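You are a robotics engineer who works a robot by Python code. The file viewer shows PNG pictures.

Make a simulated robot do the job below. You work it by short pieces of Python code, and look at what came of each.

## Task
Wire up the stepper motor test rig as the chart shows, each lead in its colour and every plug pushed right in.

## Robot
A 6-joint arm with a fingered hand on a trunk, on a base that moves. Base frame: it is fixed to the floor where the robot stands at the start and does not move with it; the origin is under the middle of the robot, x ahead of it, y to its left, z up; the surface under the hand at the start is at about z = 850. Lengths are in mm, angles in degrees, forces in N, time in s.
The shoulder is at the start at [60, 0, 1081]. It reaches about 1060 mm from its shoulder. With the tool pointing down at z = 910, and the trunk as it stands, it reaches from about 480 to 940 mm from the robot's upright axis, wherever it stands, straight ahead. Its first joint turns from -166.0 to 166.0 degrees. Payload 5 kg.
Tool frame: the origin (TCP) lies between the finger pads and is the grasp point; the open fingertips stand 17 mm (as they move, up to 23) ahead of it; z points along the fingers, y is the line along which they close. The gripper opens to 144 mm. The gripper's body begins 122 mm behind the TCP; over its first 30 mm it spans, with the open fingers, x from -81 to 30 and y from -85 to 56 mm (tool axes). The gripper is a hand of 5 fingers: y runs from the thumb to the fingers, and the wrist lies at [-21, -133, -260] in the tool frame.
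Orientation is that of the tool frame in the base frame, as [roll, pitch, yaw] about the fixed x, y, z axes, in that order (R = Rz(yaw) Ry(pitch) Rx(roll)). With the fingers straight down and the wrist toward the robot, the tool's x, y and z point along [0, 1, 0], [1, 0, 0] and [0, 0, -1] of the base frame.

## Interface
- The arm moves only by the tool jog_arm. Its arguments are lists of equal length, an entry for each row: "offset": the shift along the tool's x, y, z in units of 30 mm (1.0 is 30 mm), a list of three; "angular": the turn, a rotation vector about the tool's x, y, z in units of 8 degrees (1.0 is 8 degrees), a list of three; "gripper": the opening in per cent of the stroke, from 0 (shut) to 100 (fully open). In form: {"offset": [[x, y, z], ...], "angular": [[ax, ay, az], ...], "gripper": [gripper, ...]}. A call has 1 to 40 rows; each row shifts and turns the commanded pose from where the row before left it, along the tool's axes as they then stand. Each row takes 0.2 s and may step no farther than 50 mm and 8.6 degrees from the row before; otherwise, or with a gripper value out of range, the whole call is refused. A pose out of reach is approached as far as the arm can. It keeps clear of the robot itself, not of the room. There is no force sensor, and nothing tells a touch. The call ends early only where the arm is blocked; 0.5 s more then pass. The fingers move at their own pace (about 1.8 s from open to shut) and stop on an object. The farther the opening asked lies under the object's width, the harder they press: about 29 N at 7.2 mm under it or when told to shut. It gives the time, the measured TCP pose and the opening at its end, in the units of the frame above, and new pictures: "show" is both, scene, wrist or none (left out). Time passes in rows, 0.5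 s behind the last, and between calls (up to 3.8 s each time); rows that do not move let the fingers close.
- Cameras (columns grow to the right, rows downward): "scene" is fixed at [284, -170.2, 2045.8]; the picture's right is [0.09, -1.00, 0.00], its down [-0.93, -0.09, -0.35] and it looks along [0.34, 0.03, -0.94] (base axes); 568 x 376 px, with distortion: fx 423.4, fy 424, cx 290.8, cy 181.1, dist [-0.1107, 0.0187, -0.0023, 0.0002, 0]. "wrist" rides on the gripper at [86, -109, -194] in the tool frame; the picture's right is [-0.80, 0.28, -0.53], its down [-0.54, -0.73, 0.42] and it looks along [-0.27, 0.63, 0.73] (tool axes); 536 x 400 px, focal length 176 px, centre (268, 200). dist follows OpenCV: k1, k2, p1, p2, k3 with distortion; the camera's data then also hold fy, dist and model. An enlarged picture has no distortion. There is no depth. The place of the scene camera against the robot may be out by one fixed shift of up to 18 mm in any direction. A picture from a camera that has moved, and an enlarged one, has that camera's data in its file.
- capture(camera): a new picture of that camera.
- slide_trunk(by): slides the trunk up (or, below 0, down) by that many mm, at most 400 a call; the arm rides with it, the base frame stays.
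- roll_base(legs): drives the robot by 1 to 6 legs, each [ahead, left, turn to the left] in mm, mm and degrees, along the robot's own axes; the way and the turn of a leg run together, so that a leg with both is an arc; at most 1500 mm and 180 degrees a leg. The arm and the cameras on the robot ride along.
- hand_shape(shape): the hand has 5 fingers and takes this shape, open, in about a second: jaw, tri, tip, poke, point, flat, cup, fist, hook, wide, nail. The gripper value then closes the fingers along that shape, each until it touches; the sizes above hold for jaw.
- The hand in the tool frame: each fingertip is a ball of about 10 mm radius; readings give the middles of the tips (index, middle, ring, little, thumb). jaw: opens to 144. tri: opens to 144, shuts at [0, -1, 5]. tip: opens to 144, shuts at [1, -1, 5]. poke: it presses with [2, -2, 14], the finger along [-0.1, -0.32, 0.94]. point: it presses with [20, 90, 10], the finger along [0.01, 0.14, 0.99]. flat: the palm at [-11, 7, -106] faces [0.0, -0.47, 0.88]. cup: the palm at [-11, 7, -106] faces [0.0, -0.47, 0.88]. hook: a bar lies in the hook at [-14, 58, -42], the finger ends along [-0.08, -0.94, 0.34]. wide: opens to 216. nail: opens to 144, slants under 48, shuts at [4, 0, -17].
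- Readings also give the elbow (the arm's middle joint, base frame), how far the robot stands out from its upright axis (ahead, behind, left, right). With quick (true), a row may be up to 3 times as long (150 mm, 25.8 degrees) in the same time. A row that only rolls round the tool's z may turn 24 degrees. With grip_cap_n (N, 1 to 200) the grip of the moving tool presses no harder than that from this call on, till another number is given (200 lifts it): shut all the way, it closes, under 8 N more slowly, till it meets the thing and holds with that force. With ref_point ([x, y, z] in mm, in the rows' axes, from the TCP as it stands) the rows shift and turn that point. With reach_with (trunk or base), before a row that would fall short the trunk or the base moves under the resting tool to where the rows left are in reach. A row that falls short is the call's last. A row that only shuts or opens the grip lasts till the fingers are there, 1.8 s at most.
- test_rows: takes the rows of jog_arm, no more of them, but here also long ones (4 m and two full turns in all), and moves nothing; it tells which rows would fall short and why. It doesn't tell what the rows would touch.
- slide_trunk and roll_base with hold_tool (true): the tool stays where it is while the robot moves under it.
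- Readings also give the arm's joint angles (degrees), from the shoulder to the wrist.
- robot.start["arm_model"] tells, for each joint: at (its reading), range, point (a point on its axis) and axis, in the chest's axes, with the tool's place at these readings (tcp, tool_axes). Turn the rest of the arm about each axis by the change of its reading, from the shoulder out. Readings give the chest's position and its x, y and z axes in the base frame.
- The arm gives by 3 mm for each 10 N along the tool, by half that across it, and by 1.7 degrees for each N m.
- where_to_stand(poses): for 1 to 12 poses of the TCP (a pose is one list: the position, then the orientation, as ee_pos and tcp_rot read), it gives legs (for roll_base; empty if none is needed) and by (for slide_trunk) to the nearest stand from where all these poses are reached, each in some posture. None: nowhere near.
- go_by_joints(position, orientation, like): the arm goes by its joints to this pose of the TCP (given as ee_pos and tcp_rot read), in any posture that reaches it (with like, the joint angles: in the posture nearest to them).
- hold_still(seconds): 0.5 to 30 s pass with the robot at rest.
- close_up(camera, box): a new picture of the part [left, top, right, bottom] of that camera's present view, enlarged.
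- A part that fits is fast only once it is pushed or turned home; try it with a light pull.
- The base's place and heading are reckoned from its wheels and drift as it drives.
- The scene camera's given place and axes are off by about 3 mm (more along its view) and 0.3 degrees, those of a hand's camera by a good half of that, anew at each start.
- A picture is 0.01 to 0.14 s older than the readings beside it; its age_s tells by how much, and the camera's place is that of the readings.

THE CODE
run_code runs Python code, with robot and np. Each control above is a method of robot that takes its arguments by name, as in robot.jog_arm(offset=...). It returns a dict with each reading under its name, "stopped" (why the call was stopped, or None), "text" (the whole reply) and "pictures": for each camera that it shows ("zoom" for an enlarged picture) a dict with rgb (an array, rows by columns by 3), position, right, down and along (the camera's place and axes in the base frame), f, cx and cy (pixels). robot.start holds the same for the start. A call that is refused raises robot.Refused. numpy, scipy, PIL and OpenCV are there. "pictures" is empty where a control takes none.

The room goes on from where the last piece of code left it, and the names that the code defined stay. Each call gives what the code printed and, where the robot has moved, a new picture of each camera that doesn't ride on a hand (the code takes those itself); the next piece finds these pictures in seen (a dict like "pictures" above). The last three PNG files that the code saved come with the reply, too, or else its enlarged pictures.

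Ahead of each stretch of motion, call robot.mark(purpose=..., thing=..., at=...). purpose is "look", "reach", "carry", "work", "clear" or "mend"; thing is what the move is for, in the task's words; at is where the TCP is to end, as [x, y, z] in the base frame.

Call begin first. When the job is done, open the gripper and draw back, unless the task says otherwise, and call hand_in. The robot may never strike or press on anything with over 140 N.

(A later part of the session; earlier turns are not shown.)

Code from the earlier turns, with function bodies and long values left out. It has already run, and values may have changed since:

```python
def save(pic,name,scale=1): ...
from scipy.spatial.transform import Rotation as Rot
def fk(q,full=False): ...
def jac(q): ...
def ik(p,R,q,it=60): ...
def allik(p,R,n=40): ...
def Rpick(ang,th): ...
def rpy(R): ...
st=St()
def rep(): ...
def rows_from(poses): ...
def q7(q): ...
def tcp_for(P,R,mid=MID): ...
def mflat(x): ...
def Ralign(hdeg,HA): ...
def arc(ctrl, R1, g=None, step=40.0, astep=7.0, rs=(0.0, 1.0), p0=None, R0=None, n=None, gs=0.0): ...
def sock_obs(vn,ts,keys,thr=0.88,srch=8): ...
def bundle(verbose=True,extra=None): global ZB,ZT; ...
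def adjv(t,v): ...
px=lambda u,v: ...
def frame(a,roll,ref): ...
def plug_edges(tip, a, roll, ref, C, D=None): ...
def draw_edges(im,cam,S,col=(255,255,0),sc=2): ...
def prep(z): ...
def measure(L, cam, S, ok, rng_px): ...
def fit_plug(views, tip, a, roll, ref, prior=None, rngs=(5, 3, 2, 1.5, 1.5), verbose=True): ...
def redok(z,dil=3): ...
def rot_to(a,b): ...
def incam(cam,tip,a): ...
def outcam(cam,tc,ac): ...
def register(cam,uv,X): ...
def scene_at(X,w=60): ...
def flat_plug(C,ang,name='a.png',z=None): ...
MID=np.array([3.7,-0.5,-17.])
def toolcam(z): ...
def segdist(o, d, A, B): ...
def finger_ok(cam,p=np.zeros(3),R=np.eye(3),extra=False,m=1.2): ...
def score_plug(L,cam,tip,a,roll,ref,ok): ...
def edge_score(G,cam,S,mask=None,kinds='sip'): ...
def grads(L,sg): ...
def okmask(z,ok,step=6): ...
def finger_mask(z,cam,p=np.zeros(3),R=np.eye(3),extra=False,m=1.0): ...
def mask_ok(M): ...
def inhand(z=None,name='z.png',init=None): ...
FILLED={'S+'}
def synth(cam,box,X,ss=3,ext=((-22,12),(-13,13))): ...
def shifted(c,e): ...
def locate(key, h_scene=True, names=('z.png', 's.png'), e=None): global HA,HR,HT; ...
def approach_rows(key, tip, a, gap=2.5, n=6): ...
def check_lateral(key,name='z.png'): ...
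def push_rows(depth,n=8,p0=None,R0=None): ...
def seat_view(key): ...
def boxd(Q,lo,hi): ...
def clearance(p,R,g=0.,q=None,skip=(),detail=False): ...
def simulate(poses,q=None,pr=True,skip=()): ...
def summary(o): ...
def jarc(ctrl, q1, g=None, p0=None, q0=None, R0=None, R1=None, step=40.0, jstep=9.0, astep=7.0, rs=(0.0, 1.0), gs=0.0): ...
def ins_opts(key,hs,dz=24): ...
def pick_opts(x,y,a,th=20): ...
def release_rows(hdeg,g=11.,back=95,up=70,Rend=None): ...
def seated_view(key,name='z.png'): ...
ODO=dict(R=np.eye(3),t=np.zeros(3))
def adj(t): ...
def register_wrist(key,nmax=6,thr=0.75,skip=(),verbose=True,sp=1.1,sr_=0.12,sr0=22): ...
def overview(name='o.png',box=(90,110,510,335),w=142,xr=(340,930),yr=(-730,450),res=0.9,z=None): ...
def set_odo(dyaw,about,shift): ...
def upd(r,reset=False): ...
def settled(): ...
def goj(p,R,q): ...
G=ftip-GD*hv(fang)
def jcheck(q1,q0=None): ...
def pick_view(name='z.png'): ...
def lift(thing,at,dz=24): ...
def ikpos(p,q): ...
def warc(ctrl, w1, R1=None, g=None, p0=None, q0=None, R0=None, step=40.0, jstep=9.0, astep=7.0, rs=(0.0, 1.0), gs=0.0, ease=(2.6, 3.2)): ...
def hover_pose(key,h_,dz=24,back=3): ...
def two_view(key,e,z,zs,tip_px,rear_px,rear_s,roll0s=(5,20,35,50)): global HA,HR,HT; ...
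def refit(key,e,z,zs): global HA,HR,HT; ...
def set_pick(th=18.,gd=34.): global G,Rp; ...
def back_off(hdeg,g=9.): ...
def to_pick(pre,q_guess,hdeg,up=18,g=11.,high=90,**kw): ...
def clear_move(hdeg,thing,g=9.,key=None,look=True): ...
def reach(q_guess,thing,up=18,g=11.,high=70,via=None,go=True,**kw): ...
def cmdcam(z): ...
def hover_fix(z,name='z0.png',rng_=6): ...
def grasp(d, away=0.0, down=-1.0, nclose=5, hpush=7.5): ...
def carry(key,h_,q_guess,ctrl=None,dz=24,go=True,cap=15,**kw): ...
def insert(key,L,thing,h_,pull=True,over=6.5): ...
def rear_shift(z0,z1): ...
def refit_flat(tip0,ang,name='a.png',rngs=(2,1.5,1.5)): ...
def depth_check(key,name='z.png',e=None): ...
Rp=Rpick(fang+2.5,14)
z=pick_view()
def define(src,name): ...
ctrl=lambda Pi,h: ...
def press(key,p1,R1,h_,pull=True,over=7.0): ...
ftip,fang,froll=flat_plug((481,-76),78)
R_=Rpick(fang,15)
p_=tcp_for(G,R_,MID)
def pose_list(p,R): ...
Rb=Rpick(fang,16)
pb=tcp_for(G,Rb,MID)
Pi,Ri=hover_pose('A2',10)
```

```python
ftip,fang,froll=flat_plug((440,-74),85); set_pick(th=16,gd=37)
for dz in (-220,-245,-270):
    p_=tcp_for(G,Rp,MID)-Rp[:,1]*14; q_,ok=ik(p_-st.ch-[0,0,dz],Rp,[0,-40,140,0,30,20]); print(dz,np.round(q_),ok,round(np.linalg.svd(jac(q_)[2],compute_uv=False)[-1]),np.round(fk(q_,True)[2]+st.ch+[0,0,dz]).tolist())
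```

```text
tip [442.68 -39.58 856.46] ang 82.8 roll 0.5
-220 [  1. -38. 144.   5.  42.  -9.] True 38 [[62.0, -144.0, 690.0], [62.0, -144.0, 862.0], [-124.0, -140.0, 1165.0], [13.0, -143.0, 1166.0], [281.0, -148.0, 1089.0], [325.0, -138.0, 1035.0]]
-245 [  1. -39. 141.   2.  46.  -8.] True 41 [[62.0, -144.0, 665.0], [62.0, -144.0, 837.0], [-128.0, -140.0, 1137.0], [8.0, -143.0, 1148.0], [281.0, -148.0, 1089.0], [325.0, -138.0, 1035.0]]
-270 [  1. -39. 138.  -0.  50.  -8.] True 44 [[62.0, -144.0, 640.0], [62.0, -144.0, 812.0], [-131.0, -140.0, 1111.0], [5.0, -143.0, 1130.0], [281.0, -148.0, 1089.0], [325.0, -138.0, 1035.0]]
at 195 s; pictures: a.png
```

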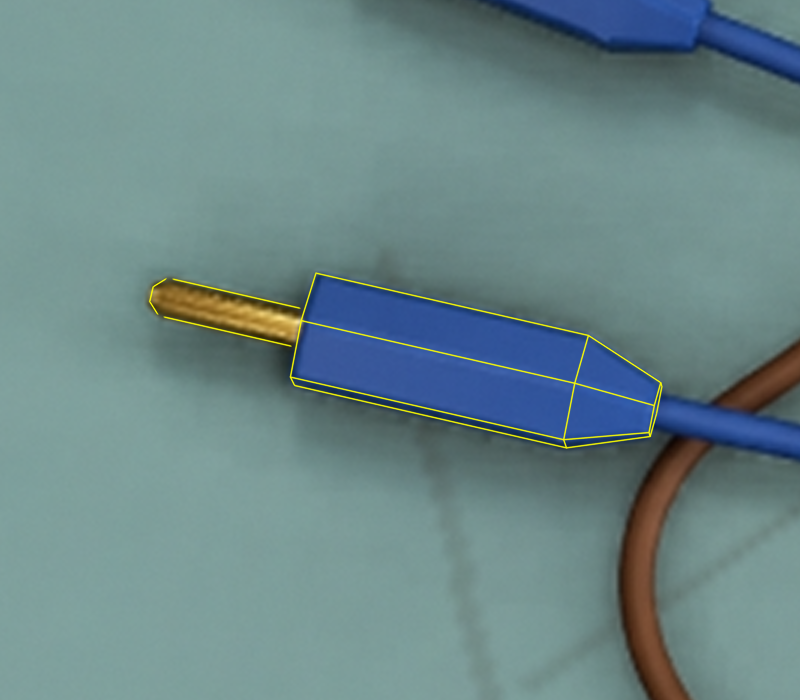

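```python
def trunk(by):
    ch0=st.ch.copy(); r=robot.slide_trunk(by=by); upd(r); st.cp=st.cp+[0,0,by]; print('chest moved',st.ch-ch0); rep(); return r
set_pick(th=17,gd=36.5)
Ph=tcp_for(G+[0,0,24],Rp,MID); Pp=Ph+[0,0,225]; q1,ok=ik(Pp-st.ch,Rp,[1,-38,143,4,43,-9]); print(Pp,q1,ok)
ps=warc([[640,-470,1010],[500,-230,1120],Pp],q1,R1=Rp,g=11.,rs=(0.0,1.0)); o=simulate(ps)
```

```text
[ 438.77  -74.44 1093.82] [  2.31 -35.92 138.98   4.87  45.49 -10.61] True
[ 684. -479.  968.] [ 50.  38. 100.  65.  85. 116.] True 2.0 86 64 ('boxes', 6)
[ 670. -468.  981.] [ 50.  34. 103.  63.  84. 112.] True 3.9 87 82 ('boxes', 6)
[ 656. -454.  993.] [ 50.  30. 107.  61.  83. 108.] True 4.3 87 99 ('boxes', 6)
[ 644. -441. 1002.] [ 50.  26. 110.  59.  82. 104.] True 4.2 87 113 ('boxes', 6)
[ 634. -428. 1010.] [ 50.  23. 112.  57.  80. 100.] True 4.2 87 125 ('bench', 9)
[ 625. -416. 1017.] [ 49.  20. 115.  55.  79.  95.] True 4.1 87 127 ('bench', 9)
[ 616. -404. 1023.] [ 49.  18. 116.  54.  78.  91.] True 4.0 87 128 ('bench', 9)
[ 608. -393. 1029.] [ 49.  15. 118.  52.  76.  87.] True 4.0 86 130 ('bench', 9)
[ 601. -382. 1034.] [ 48.  13. 119.  50.  75.  84.] True 3.9 86 131 ('bench', 9)
[ 594. -372. 1039.] [ 48.  11. 121.  48.  74.  80.] True 3.9 86 133 ('bench', 9)
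[ 587. -361. 1044.] [ 47.   9. 122.  46.  73.  76.] True 3.8 86 136 ('bench', 9)
[ 581. -351. 1048.] [ 47.   7. 123.  44.  72.  72.] True 3.8 86 139 ('bench', 9)
[ 575. -341. 1052.] [ 46.   5. 124.  42.  70.  68.] True 3.8 86 142 ('bench', 9)
[ 569. -332. 1056.] [ 46.   3. 125.  41.  69.  65.] True 3.7 85 146 ('bench', 9)
[ 563. -322. 1059.] [ 45.   1. 126.  39.  68.  61.] True 3.7 84 151 ('bench', 9)
[ 557. -312. 1063.] [ 44.  -1. 126.  37.  67.  57.] True 3.6 83 156 ('bench', 9)
[ 552. -303. 1066.] [ 44.  -3. 127.  36.  66.  54.] True 3.6 82 162 ('bench', 9)
[ 546. -293. 1069.] [ 43.  -5. 128.  34.  65.  50.] True 3.5 81 168 ('bench', 9)
[ 541. -284. 1072.] [ 42.  -6. 128.  32.  64.  47.] True 3.5 79 174 ('bench', 9)
[ 535. -274. 1074.] [ 41.  -8. 129.  31.  63.  43.] True 3.4 77 181 ('bench', 9)
[ 530. -265. 1077.] [ 40. -10. 129.  29.  61.  40.] True 3.4 76 188 ('bench', 8)
[ 525. -256. 1080.] [ 38. -12. 130.  27.  60.  36.] True 3.4 74 195 ('bench', 8)
[ 520. -246. 1082.] [ 37. -13. 130.  26.  59.  33.] True 3.3 72 201 ('bench', 7)
[ 515. -237. 1084.] [ 36. -15. 131.  24.  58.  30.] True 3.3 70 207 ('bench', 7)
[ 510. -227. 1086.] [ 34. -17. 131.  23.  57.  27.] True 3.2 68 213 ('bench', 15)
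[ 505. -217. 1088.] [ 32. -18. 132.  21.  56.  23.] True 3.2 66 218 ('bench', 15)
[ 500. -207. 1090.] [ 31. -20. 132.  20.  55.  20.] True 3.1 64 223 ('bench', 17)
[ 494. -197. 1092.] [ 29. -22. 133.  18.  54.  17.] True 3.1 62 228 ('bench', 17)
[ 489. -187. 1093.] [ 27. -23. 133.  17.  53.  14.] True 3.1 60 233 ('bench', 17)
[ 484. -177. 1095.] [ 25. -25. 134.  15.  52.  11.] True 3.0 57 238 ('bench', 17)
[ 479. -166. 1096.] [ 22. -27. 134.  14.  51.   8.] True 3.0 55 244 ('bench', 17)
[ 474. -155. 1097.] [ 20. -28. 135.  12.  50.   5.] True 2.9 53 246 ('bench', 6)
[ 468. -143. 1097.] [ 17. -30. 136.  11.  50.   2.] True 2.9 51 248 ('bench', 6)
[ 463. -131. 1098.] [ 15. -31. 136.  10.  49.  -0.] True 2.8 49 250 ('bench', 6)
[ 457. -118. 1098.] [ 12. -33. 137.   8.  48.  -3.] True 2.9 47 251 ('bench', 6)
[ 451. -104. 1097.] [  9. -34. 138.   7.  47.  -6.] True 3.1 46 251 ('bench', 6)
[ 445.  -90. 1096.] [  6. -35. 138.   6.  46.  -8.] True 3.1 44 251 ('bench', 6)
[ 441.  -80. 1095.] [  3. -36. 139.   5.  46. -10.] True 2.2 43 250 ('bench', 6)
[ 439.  -74. 1094.] [  2. -36. 139.   5.  45. -11.] True 1.2 43 249 ('bench', 6)
at 195 s; pictures: none, as the robot has not moved
```

```python
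for r_ in jcheck(q1): print(r_)
```

```text
([691, -484, 961], 55, 'boxes')
([698, -431, 990], 75, 'boxes')
([697, -375, 1018], 85, 'PSTEP')
([690, -320, 1043], 111, 'PSTEP')
([675, -266, 1064], 135, 'boxes')
([652, -216, 1081], 158, 'boxes')
([624, -171, 1092], 182, 'boxes')
([591, -133, 1099], 204, 'bench')
([556, -103, 1101], 219, 'bench')
([521, -83, 1100], 231, 'bench')
([489, -73, 1097], 241, 'bench')
([461, -70, 1095], 246, 'bench')
([439, -74, 1094], 249, 'bench')
at 195 s; pictures: none, as the robot has not moved
```

```python
robot.mark(purpose='reach',thing='blue lead',at=tcp_for(G,Rp,MID).tolist())
r=goj(Pp,Rp,q1)
r=trunk(-225)
settled(); z=pick_view(); d=hover_fix(z)
```

```text
Traceback (most recent call last):
  File "code124", line 2, in <module>
    r=goj(Pp,Rp,q1)
  File "code59", line 14, in goj
    r=robot.go_by_joints(position=[float(v) for v in po],orientation=[float(v) for v in rpy(Ro)],like=q7(q))
Refused: it found no way there; nothing moved
at 195 s; pictures: scene
```

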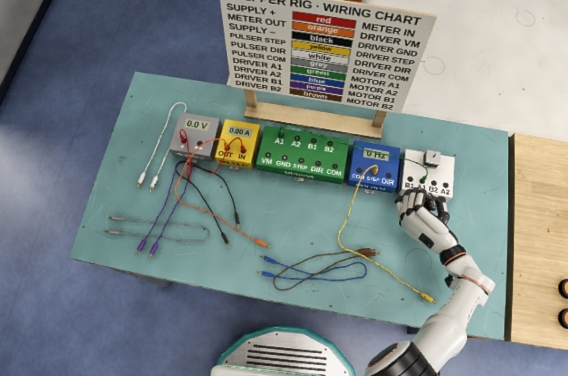

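```python
ps=warc([[650,-450,1020],[600,-150,1120],Pp],q1,R1=Rp,g=11.,rs=(0.0,1.0),astep=8.4,jstep=12); o=simulate(ps,pr=False); print(summary(o))
print(robot.test_rows(**rows_from(ps))['text'])
```

```text
{'ok': True, 'n': 33, 'maxstep': np.float64(4.8), 'travel': 130, 'sv': 43, 'clr': [(64, 'boxes'), (96, 'boxes'), (117, 'boxes'), (130, 'bench'), (134, 'bench'), (141, 'bench'), (151, 'bench'), (163, 'bench'), (178, 'bench'), (194, 'bench'), (209, 'bench'), (222, 'bench'), (234, 'bench'), (245, 'bench'), (250, 'bench'), (251, 'bench'), (249, 'bench')], 'q': array([  2., -36., 139.,   5.,  45., -11.])}
would fall short: row 33 (row 33: the arm would meet the robot's body; short by 4.0 mm and 1.0 degrees; the last pose is in reach with the trunk moved by 50.0 mm; with reach_with the robot looks for a place from which the rows are in reach)
fingertips at the last pose, as now bent (base frame): [[455.0, -77.0, 1110.0], [429.0, -104.0, 1154.0], [421.0, -129.0, 1159.0], [416.0, -147.0, 1163.0], [420.0, -74.0, 1111.0]]
at 195 s; pictures: scene
```

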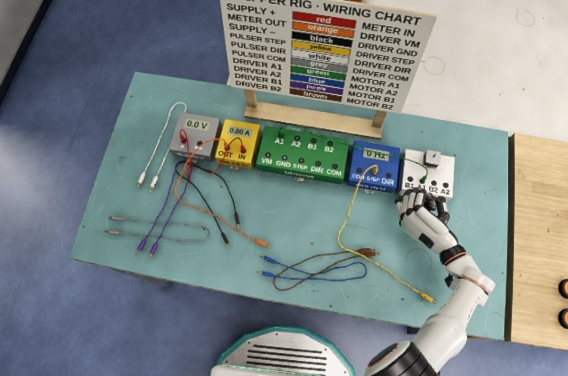

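```python
ftip,fang,froll=flat_plug((526,-40),-110); set_pick(th=17,gd=37)
Ph=tcp_for(G+[0,0,18],Rp,MID); print(ik(Ph-st.ch,Rp,[-8,46,80,-50,114,150]))
ins_opts('VM',[-10,0,10])
reach([-8,46,80,-50,114,150],'orange lead',go=False,via=[600,-440,1010])
```

```text
tip [515.82 -74.02 856.46] ang -108.5 roll 9.9
(array([-13.85,  45.22,  78.88, -32.3 , 117.53, 176.66]), True)
VM -10 [[-2, 29, 118, -19, -57, -47], [-2, 29, 118, 130, 57, 103]] {'bench': (np.float64(16.1), 24), 'boxes': (np.float64(5.6), 6), 'MIN': (np.float64(17.4), 8)}
VM 0 [[3, 31, 114, -36, -63, -36], [3, 31, 114, 110, 63, 110]] {'bench': (np.float64(16.1), 24), 'boxes': (np.float64(5.6), 6), 'MIN': (np.float64(23.2), 7)}
VM 10 [[7, 35, 108, 92, 70, 116], [7, 35, 108, -49, -70, -26]] {'bench': (np.float64(16.1), 24), 'boxes': (np.float64(5.6), 6)}
{'ok': False, 'n': 22, 'maxstep': np.float64(6.8), 'travel': 108, 'sv': 66, 'clr': [(64, 'boxes'), (103, 'bench'), (124, 'bench'), (126, 'bench'), (124, 'bench'), (121, 'bench'), (115, 'bench'), (107, 'bench'), (93, 'bench'), (71, 'bench'), (29, 'bench')], 'q': array([-14.,  45.,  79., -32., 118., 177.])}
NOT RUN
at 195 s; pictures: a.png
```

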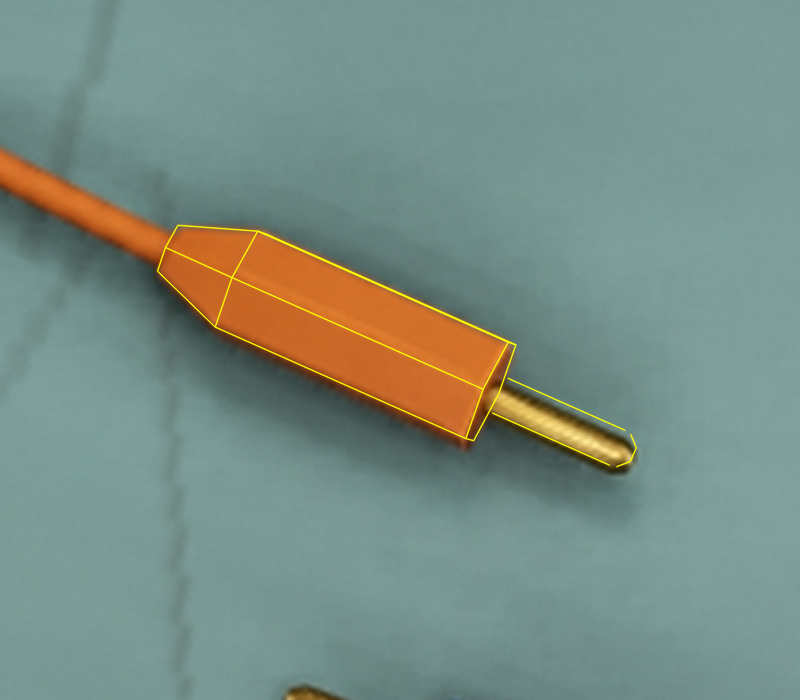

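```python
def roll(ahead,left):
    ch0=st.ch.copy(); h0=st.r['robot x, y, heading']; r=robot.roll_base(legs=[[ahead,left,0]]); upd(r); h1=r['robot x, y, heading']
    Rz=Rot.from_rotvec([0,0,np.radians(h1[2]-h0[2])]).as_matrix(); a=ODO['R']@np.array([h0[0],h0[1],0])+ODO['t']; b=ODO['R']@np.array([h1[0],h1[1],0])+ODO['t']
    st.cp=Rz@(st.cp-a)+b; st.cR=Rz@st.cR; print(h0,h1,'chest moved',st.ch-ch0,r.get('stopped')); rep(); return r
robot.mark(purpose='reach',thing='orange lead',at=tcp_for(G,Rp,MID).tolist())
r=roll(-90,120)
w=robot.capture(camera='wrist')['pictures']['wrist']; save(w,'w.png',2)
e,n=register_wrist('PDIR',nmax=12,sp=6,sr_=0.6,sr0=45)
```

```text
[0.1, -140.7, -0.3] [-91.1, -20.5, -0.0] chest moved [-88.88 119.82  -1.1 ] None
t 196.1 stop None pos [ 604.34 -360.74  958.3 ] err [ 1.02 -1.43 -1.13] rot err [-0.08 -0.03 -0.16] w 13.8 tips [4.4, 17.5, -15.5] [3.0, -17.7, -17.7] q [ 49.5  39.7  98.1  66.1  85.9 117.4] chest 1080.1
register [('PDIR', 0.94), ('mB1', 0.97), ('PCOM', 0.95), ('mB2', 0.98), ('COM', 0.81), ('mA2', 0.98), ('B2', 0.24), ('DIR', 0.97), ('B1', 0.97), ('STEP', 0.94), ('A2', 0.97), ('GND', 0.89)] e [ 0.65 -1.34  0.82 -0.07  0.01  0.05] sd [0.14 0.25 0.55] max res 0.7
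at 196 s; pictures: scene, w.png
```

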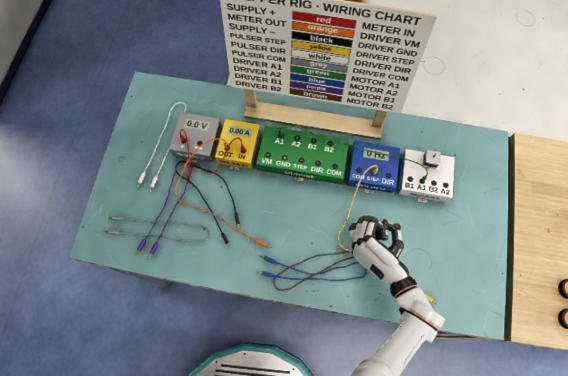

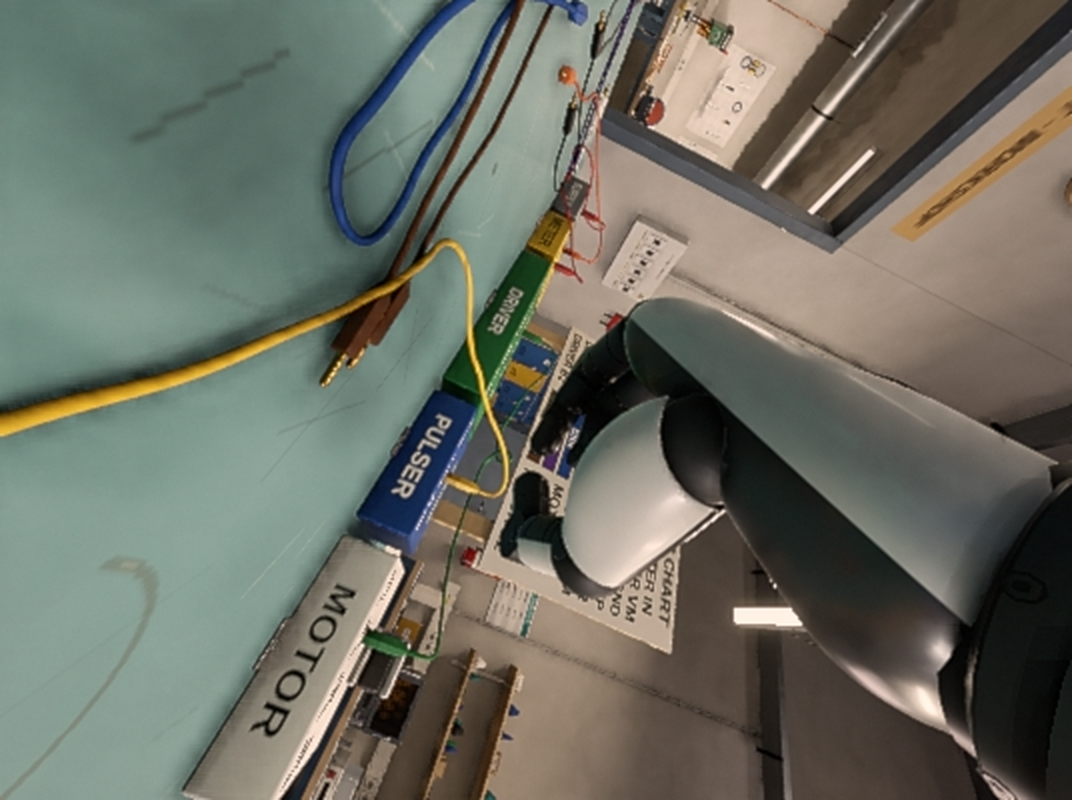

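```python
st.cR=Rot.from_rotvec([0,0,np.radians(-0.25)]).as_matrix()@st.cR; st.cp=np.array([603.3,-362.3,959.4])
def roll(ahead,left):
    ch0=st.ch.copy(); h0=st.r['robot x, y, heading']; r=robot.roll_base(legs=[[ahead,left,0]]); upd(r); h1=r['robot x, y, heading']
    dd=((st.ch-ch0)+np.array([h1[0]-h0[0],h1[1]-h0[1],0]))/2; dd[2]=0; st.cp=st.cp+dd; print(h0,h1,'chest moved',st.ch-ch0,r.get('stopped')); rep(); return r
ftip,fang,froll=refit_flat(ftip+np.array([-0.8,0,0]),-108.5); set_pick(th=17,gd=37)
Ph=tcp_for(G+[0,0,18],Rp,MID); print(ik(Ph-st.ch,Rp,[-8,46,80,-50,114,150]))
z=reach([-8,46,80,-50,114,150],'orange lead',via=[570,-330,1010],high=55)
d=hover_fix(z)
```

```text
tip [515.03 -73.96 856.46] ang -108.7 roll 1.3
(array([ -2.65,  57.75,  56.2 , -50.25, 134.99, 156.72]), True)
{'ok': True, 'n': 22, 'maxstep': np.float64(7.3), 'travel': 120, 'sv': 41, 'clr': [(69, 'bench'), (101, 'bench'), (120, 'bench'), (118, 'bench'), (116, 'bench'), (112, 'bench'), (106, 'bench'), (99, 'bench'), (87, 'bench'), (67, 'bench'), (29, 'bench')], 'q': array([ -3.,  58.,  56., -50., 135., 157.])}
t 201.5 stop None pos [526.83 -37.69 860.1 ] err [ 0.85  2.43 -2.72] rot err [-0.06  0.12 -0.03] w 16.2 tips [4.4, 18.2, -17.1] [3.1, -19.0, -18.3] q [ -2.4  58.1  55.8 -50.3 135.2 156.8] chest 1081.3
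plug seen off by [-2.69 -3.11  0.  ]
at 202 s; pictures: scene, a.png, z.png, z0.png
```

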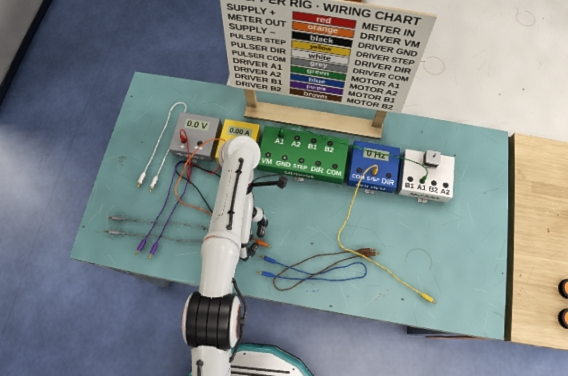

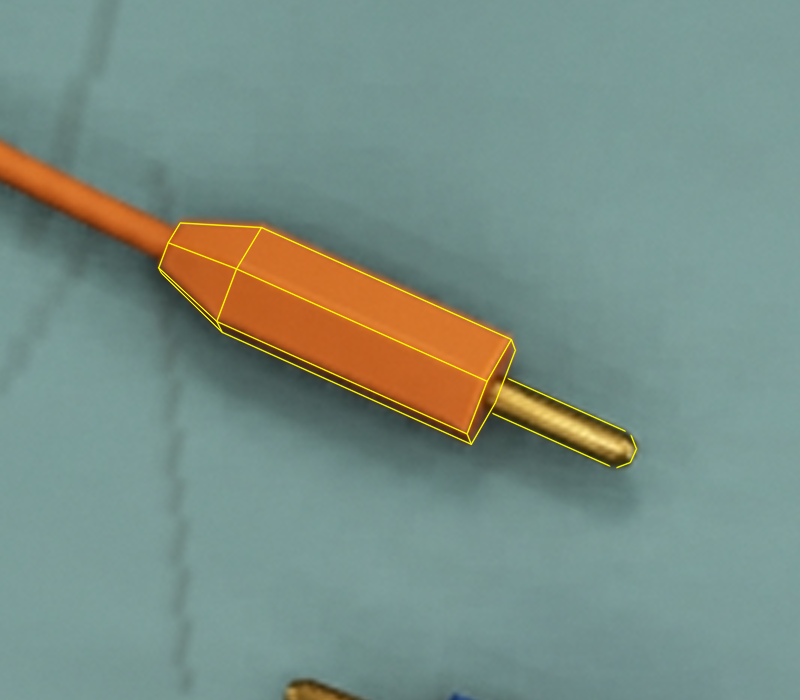

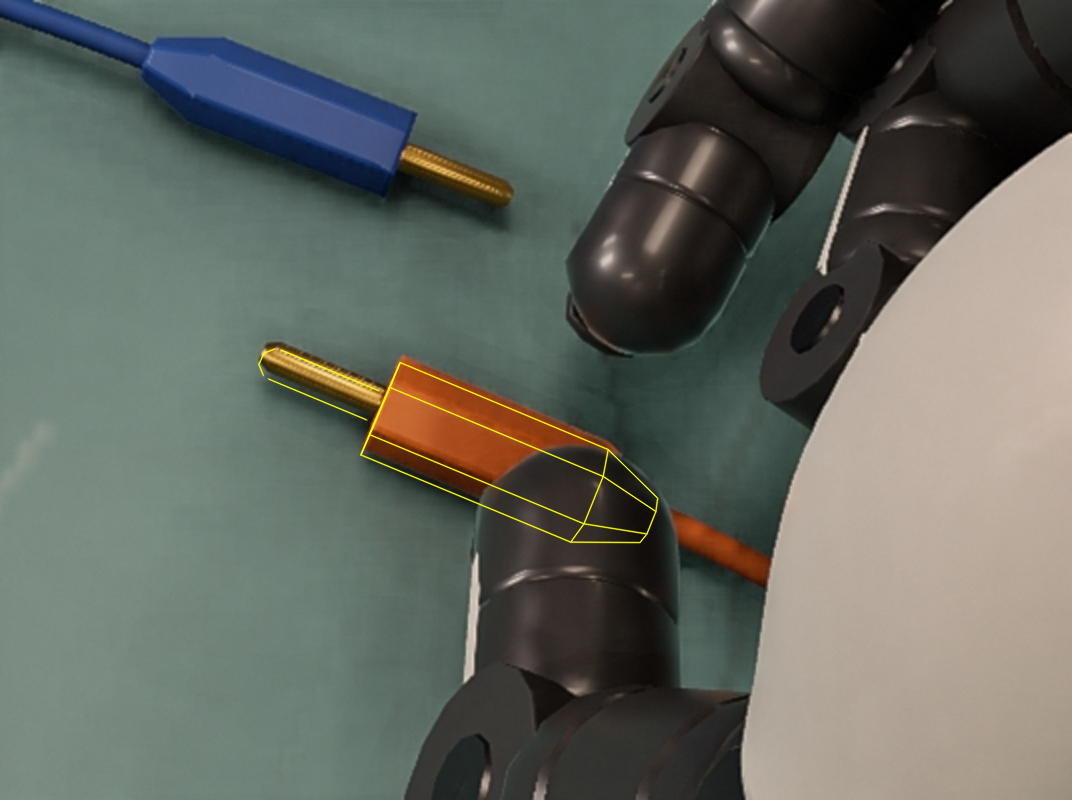

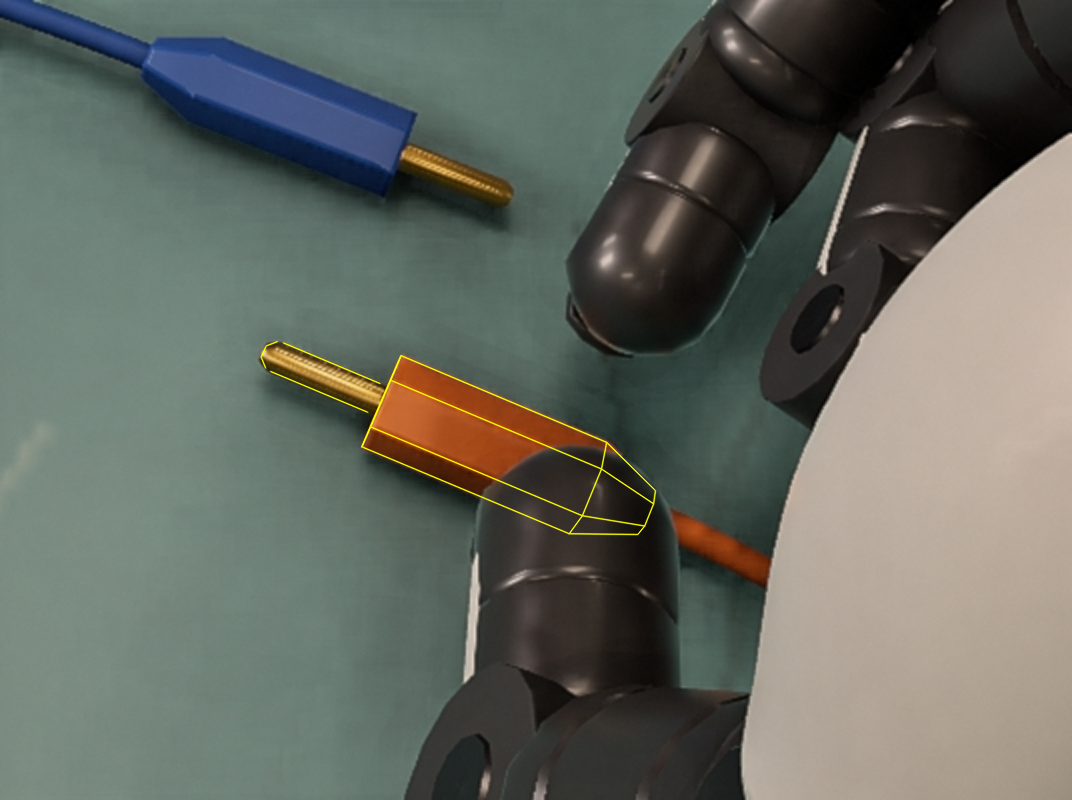

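```python
settled()
grasp(d*0.8,down=-0.5)
print(st.r['gripper_width'])
Pi,Ri=hover_pose('VM',0); lift('orange lead',Pi); HT,HA,HR=inhand()
```

```text
settled [526.94 -36.67 861.1 ] err [ 0.96  3.45 -1.72] rot err [-0.01  0.28 -0.13]
t 204.6 stop None pos [523.73 -39.8  844.8 ] err [-0.09  2.81  0.48] rot err [-0.06  0.12 -0.03] w 5.0 tips [4.8, 11.6, -15.9] [2.5, -13.6, -18.2] q [ -2.2  58.8  57.  -48.2 131.8 158.8] chest 1081.3
5.0
t 205.7 stop None pos [525.14 -41.09 868.6 ] err [1.31 1.51 0.28] rot err [-0.09  0.03 -0.1 ] w 4.4 tips [5.3, 10.6, -16.1] [2.5, -13.6, -18.2] q [ -2.2  57.1  56.5 -50.7 135.6 156.2] chest 1081.3
in hand: score 2554 tip [37.45 -0.41  0.04] a [0.961, 0.008, 0.276] theta 16.0 roll 28.9 grip at 34.2
at 206 s; pictures: scene, z1.png, z.png
```

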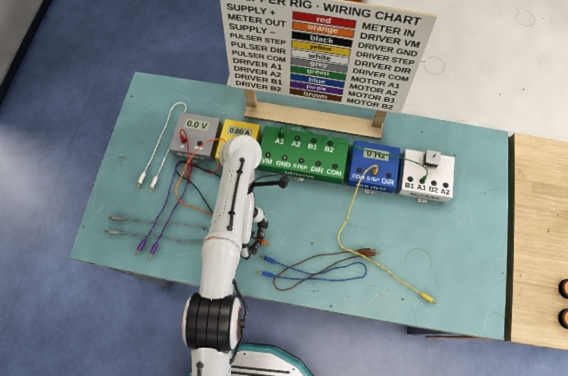

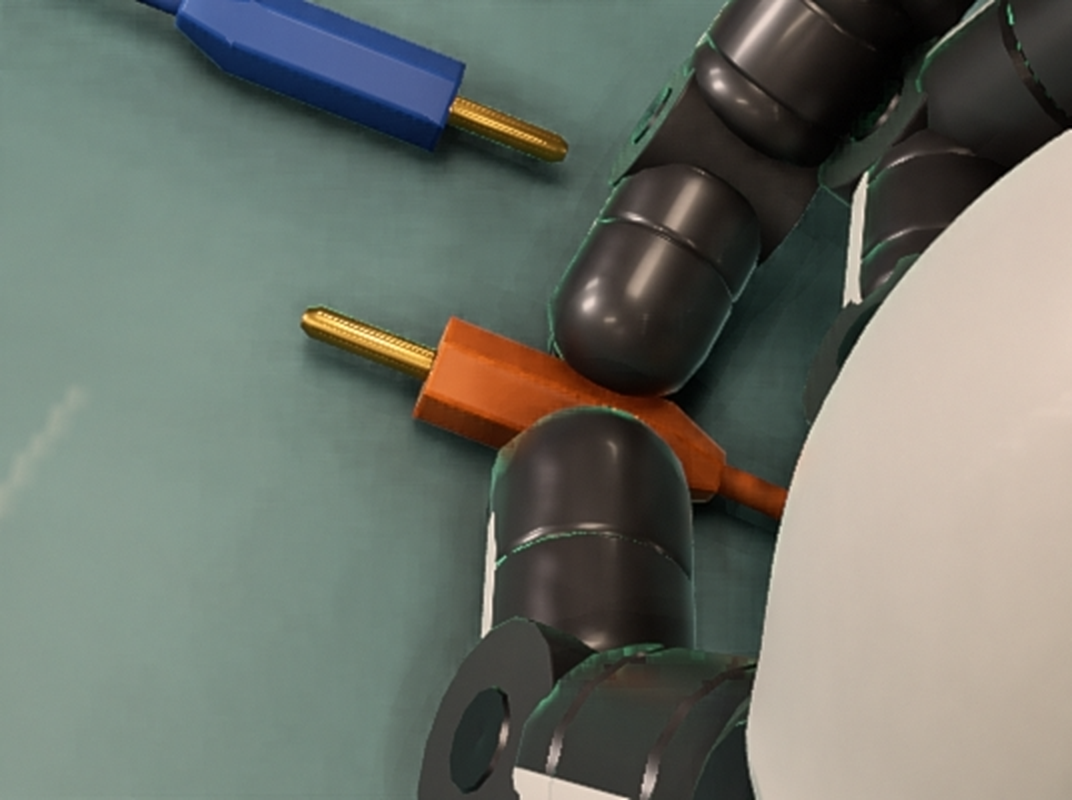

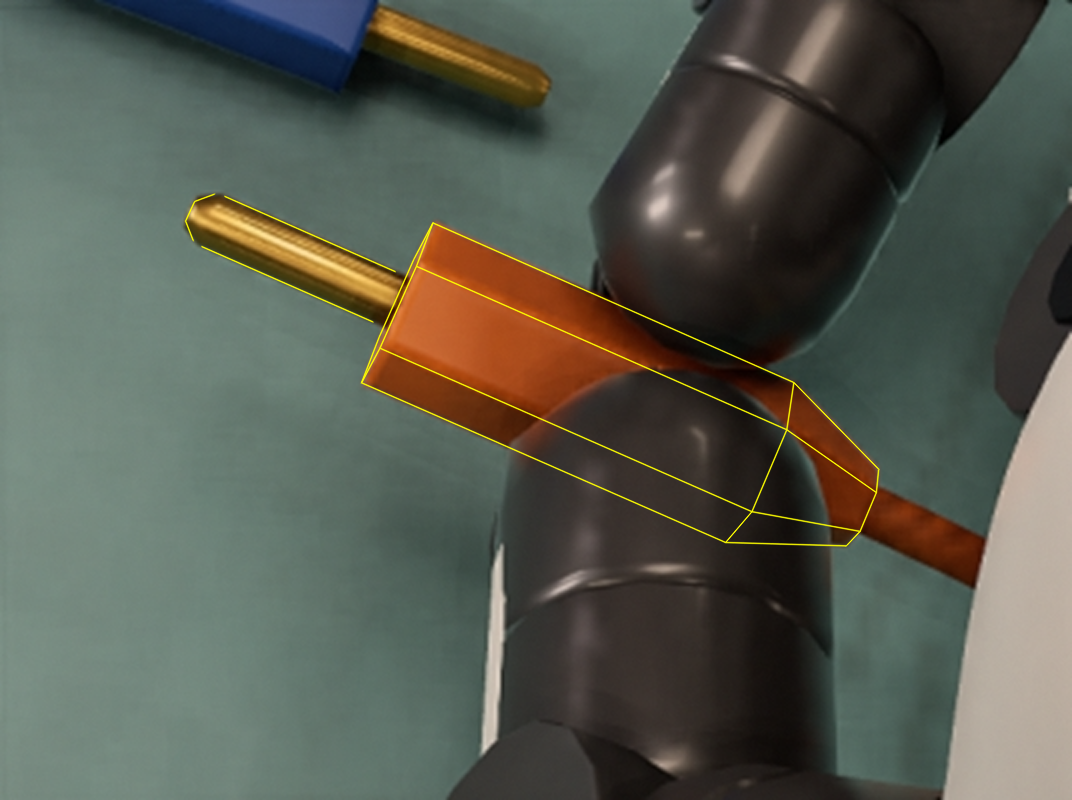

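```python
st.cp=st.cp+[0.7,1.8,0]
if carry('VM',0,[14,40,100,85,75,120],ctrl=lambda Pi,h:[st.cp+[10,0,110],Pi-h*120+[0,0,65]]):
    LW,LB=locate('VM')
```

```text
{'ok': True, 'n': 22, 'maxstep': np.float64(8.5), 'travel': 147, 'sv': 42, 'clr': [(36, 'bench'), (66, 'bench'), (89, 'bench'), (105, 'bench'), (116, 'bench'), (124, 'bench'), (127, 'boxes'), (113, 'boxes'), (97, 'boxes'), (76, 'boxes'), (46, 'MIN')], 'q': array([ 14.,  43.,  92.,  91.,  64., 126.])}
pin low point 892 seated: {'bench': (np.float64(22.1), 24), 'boxes': (np.float64(8.7), 6)} [ 14.  47.  91.  93.  65. 121.]
t 211.1 stop None pos [784.83 -37.28 962.1 ] err [-1.89 -0.76  1.  ] rot err [-0.27  0.16 -0.01] w 3.4 tips [5.3, 10.6, -16.1] [4.0, -13.2, -18.1] q [ 14.7  42.   92.5  91.   63.4 126.2] chest 1081.3
register [('VM', 0.92), ('GND', 0.83), ('STEP', 0.92), ('A2', 0.96), ('B1', 0.95), ('DIR', 0.94)] e [ 0.6  -0.67  0.39 -0.08  0.    0.06] sd [0.18 0.23 0.22] max res 0.19
in hand: score 2376 tip [38.   -0.04 -1.15] a [0.967, 0.01, 0.253] theta 14.7 roll 31.6 grip at 34.4
wrist only: tip-socket [-5.1  -0.23 25.68] axis [-0.026, -0.002, -1.0]
scene: depth shift 0.8 score 559 median 361
both: tip-socket [-4.88 -0.22 25.77] axis [-0.034, -0.009, -0.999] tool [37.86 -0.02 -0.95]
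true tool - commanded [-0.75 -0.47  1.86] [-0.19  0.11  0.08]
at 211 s; pictures: scene, w.png, z.png, s.png
```

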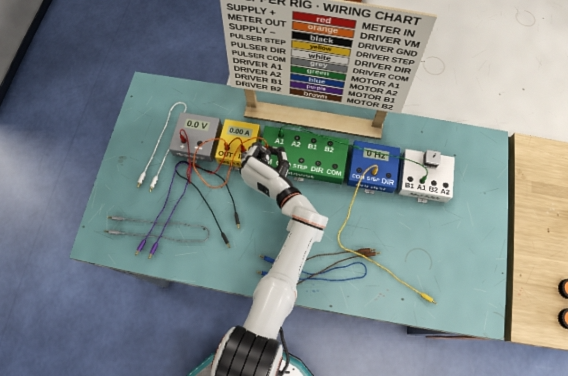

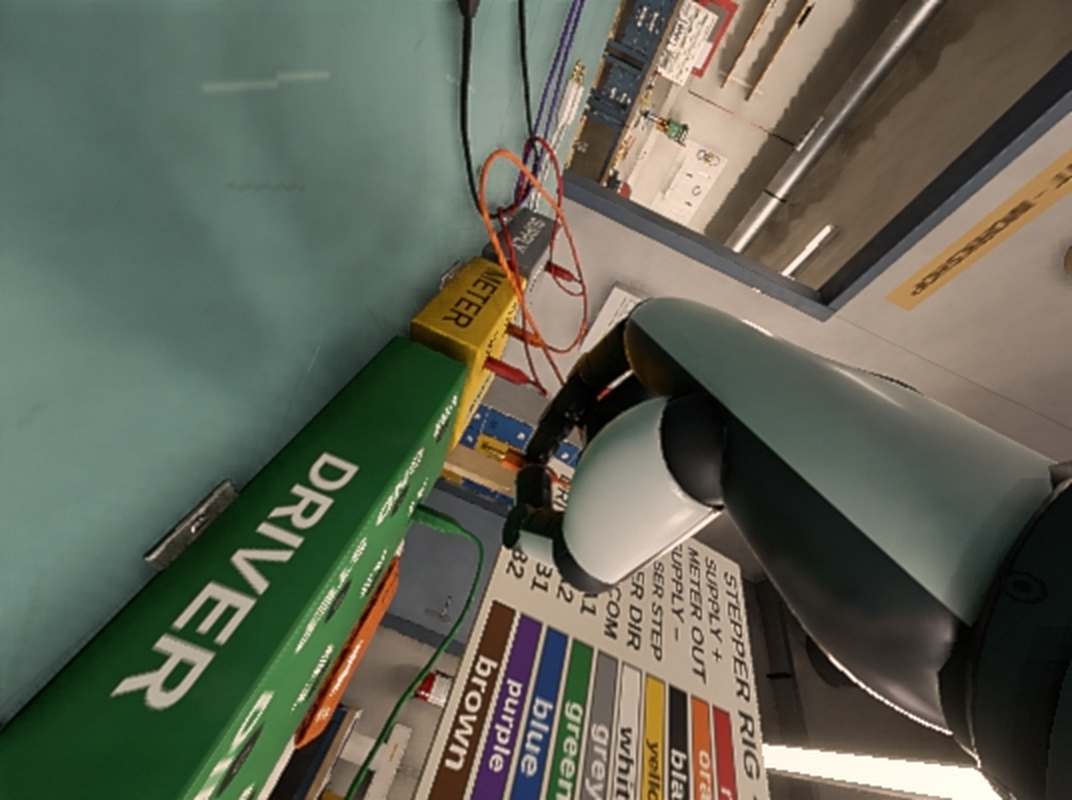

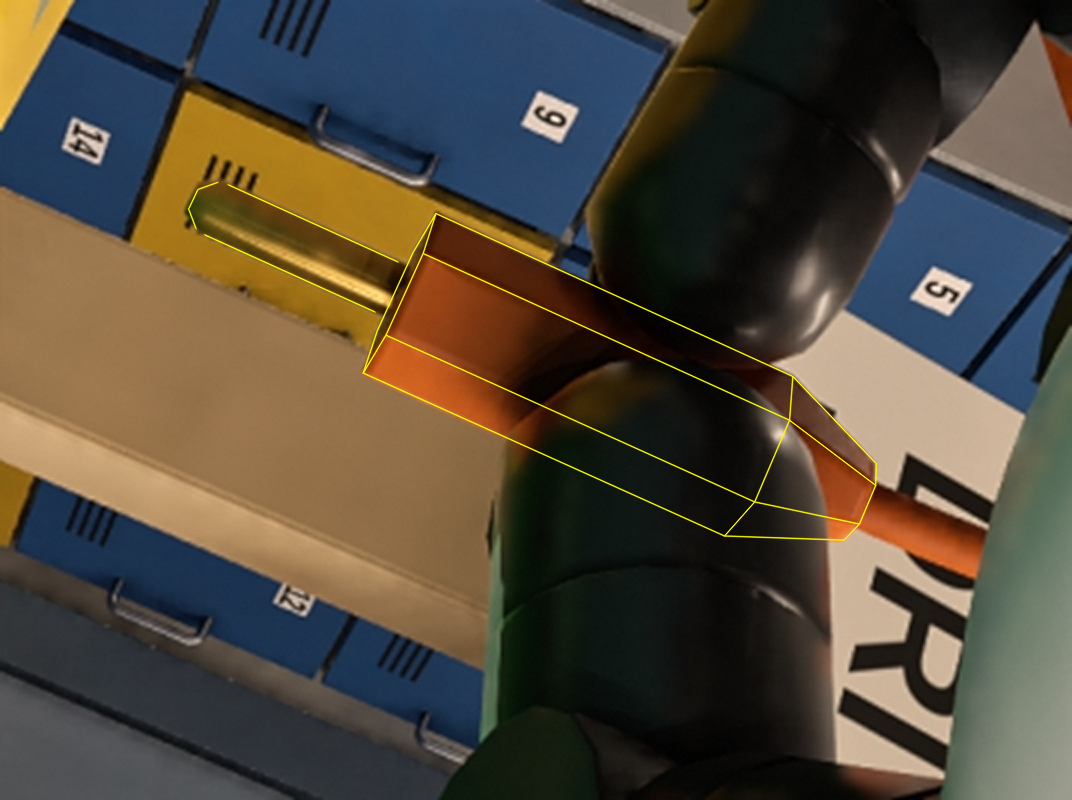

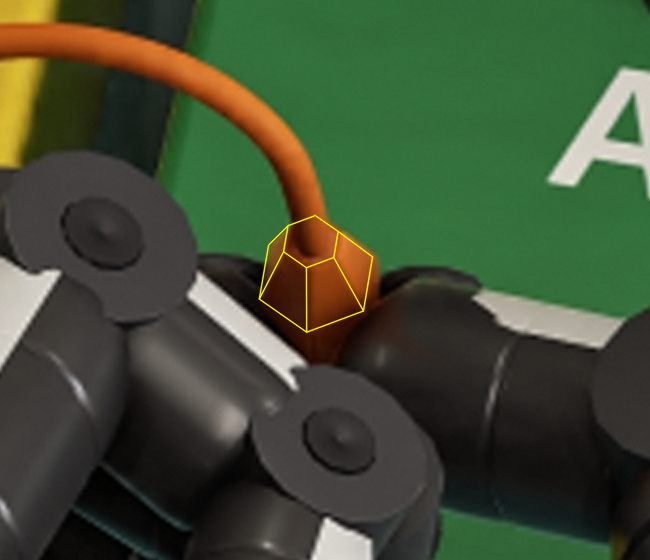

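```python
LM=((LW[0]+LB[0])/2,(LW[1]+LB[1])/2)
st.cp0z=st.cp[2]; ok=insert('VM',LM,'orange lead',0); print(ok)
```

```text
t 213.6 stop None pos [790.62 -36.06 931.  ] err [-0.68  0.42  2.  ] rot err [-0.21  0.11  0.04] w 3.1 tips [5.3, 10.6, -16.1] [4.0, -13.2, -18.1] q [ 14.6  46.5  90.7  92.9  65.2 122. ] chest 1081.3
settled [790.73 -35.28 930.24] err [-0.57  1.2   1.24] rot err [-0.12  0.1   0.24]
hand lag -0.2 plug shift -0.25 0.0 -> pin in by 7.0
t 215.2 stop None pos [789.12 -36.86 918.2 ] err [-0.7  -0.38  5.7 ] rot err [-0.2  -0.19  0.14] w 0.8 tips [4.4, 10.9, -14.0] [2.8, -12.2, -18.4] q [ 14.7  47.7  90.7  93.5  65.9 120.3] chest 1081.8
camera height corrected by 1.8
camera [ 582.76 -144.03  889.7 ] px/mm at plug 14.2
t 216.5 stop None pos [789.22 -35.86 919.5 ] err [-1.1   0.62 -1.5 ] rot err [-0.19  0.31  0.13] w 2.9 tips [4.6, 11.7, -16.0] [3.9, -13.1, -18.0] q [ 14.6  47.4  90.7  93.2  65.5 121. ] chest 1082.1
camera height corrected by 0.05
camera [ 583.96 -143.42  891.43] px/mm at plug 14.3
True
at 216 s; pictures: scene, z1.png, z2.png, z.png
```

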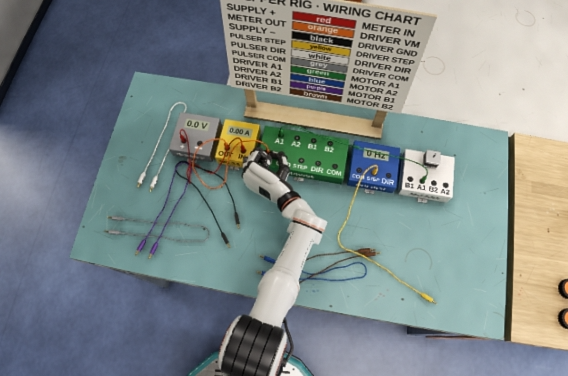

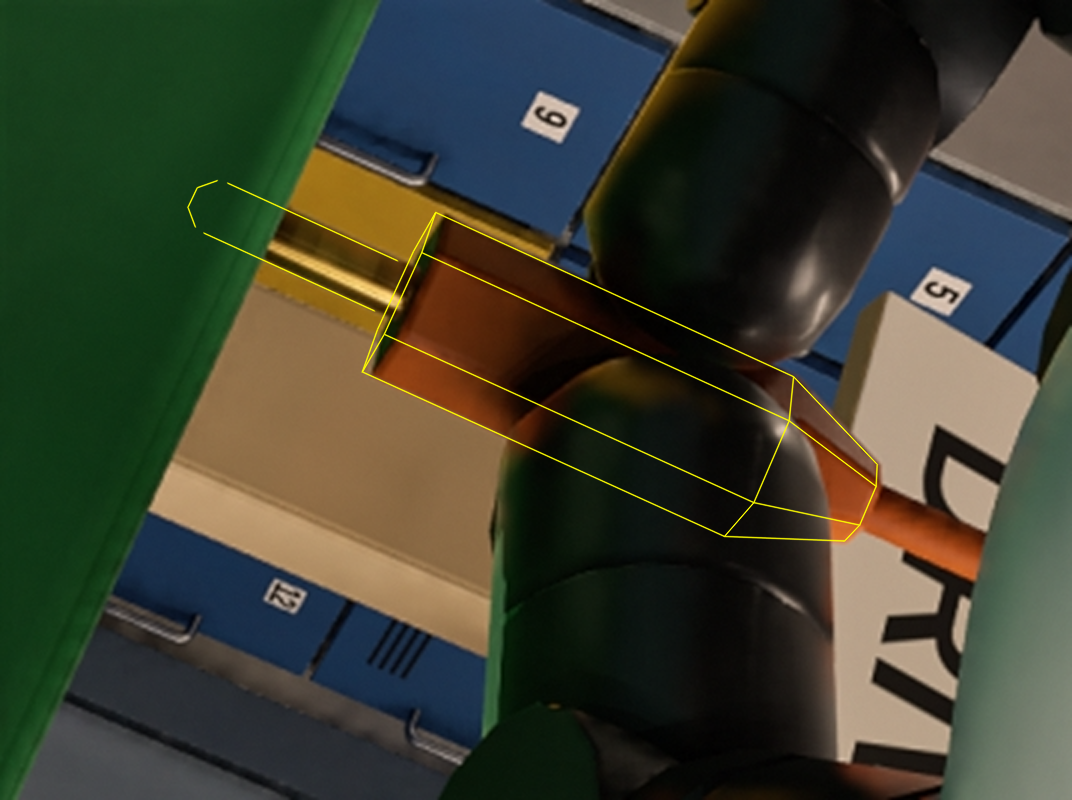

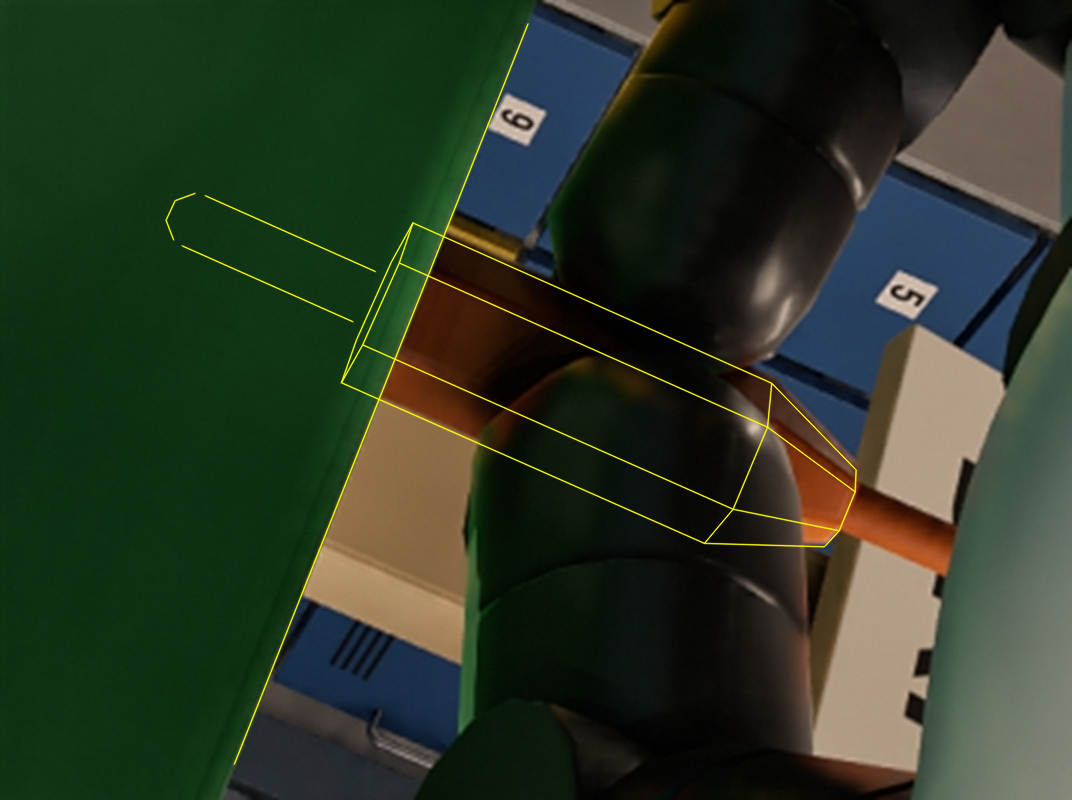

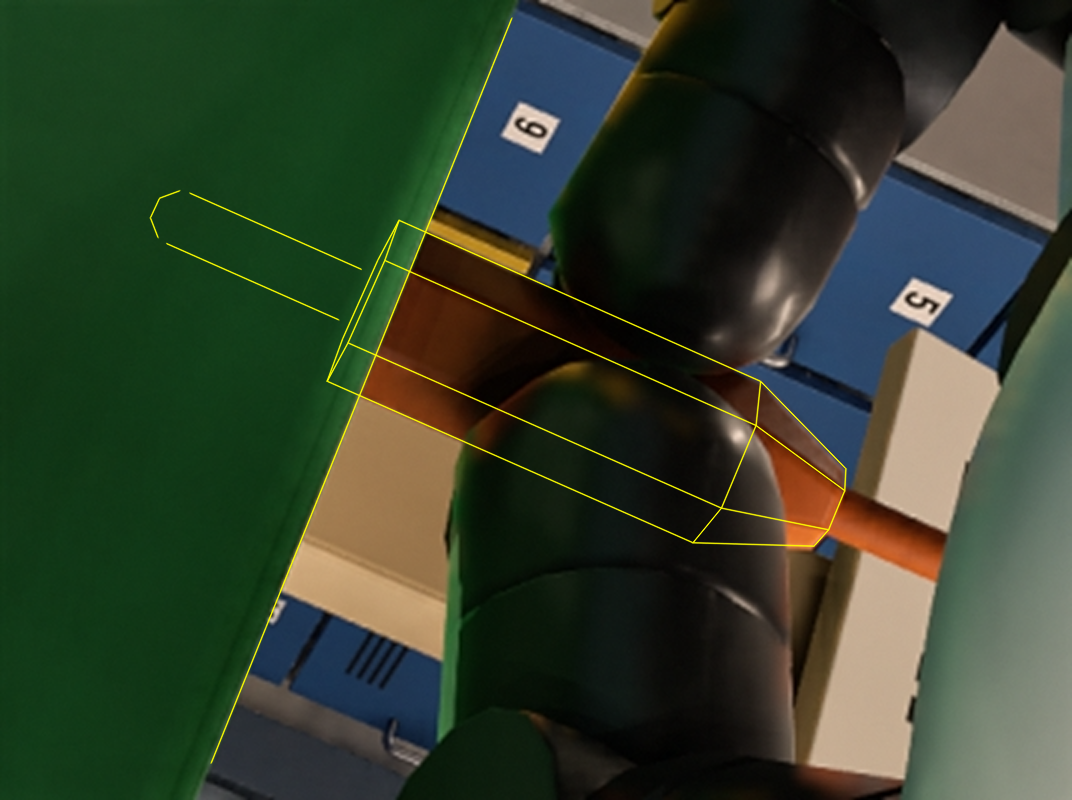

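```python
FILLED.add('VM'); clear_move(0,'orange lead',key='VM',look=False); seated_view('VM'); overview();
ftip=np.array([442.68,-39.58,856.46]); fang=82.8; set_pick(th=17,gd=36.5)
for off in (0,14):
    p_=tcp_for(G,Rp,MID)-Rp[:,1]*off
    print([np.round(q).astype(int).tolist() for q in allik(p_-st.ch,Rp,60)])
ins_opts('A2',[10])
```

```text
t 218.4 stop None pos [730.33 -37.35 957.7 ] err [ 0.   -0.87  0.7 ] rot err [-0.34  0.1   0.06] w 13.0 tips [3.9, 17.0, -14.7] [4.0, -18.1, -17.9] q [ 16.3  36.5 104.1  92.7  67.8 117.8] chest 1082.2
[[22, 11, 139, 93, 26, -109], [22, 11, 139, -74, -26, 84]]
[[23, 9, 141, 94, 27, -111], [23, 9, 141, -73, -27, 82]]
A2 10 [[22, 63, 55, -69, -79, 6], [22, 63, 55, 66, 79, 141]] {'bench': (np.float64(16.1), 24), 'boxes': (np.float64(5.6), 6), 'VM': (np.float64(21.0), 9), 'A1': (np.float64(12.1), 7)}
at 218 s; pictures: scene, z.png, o.png
```

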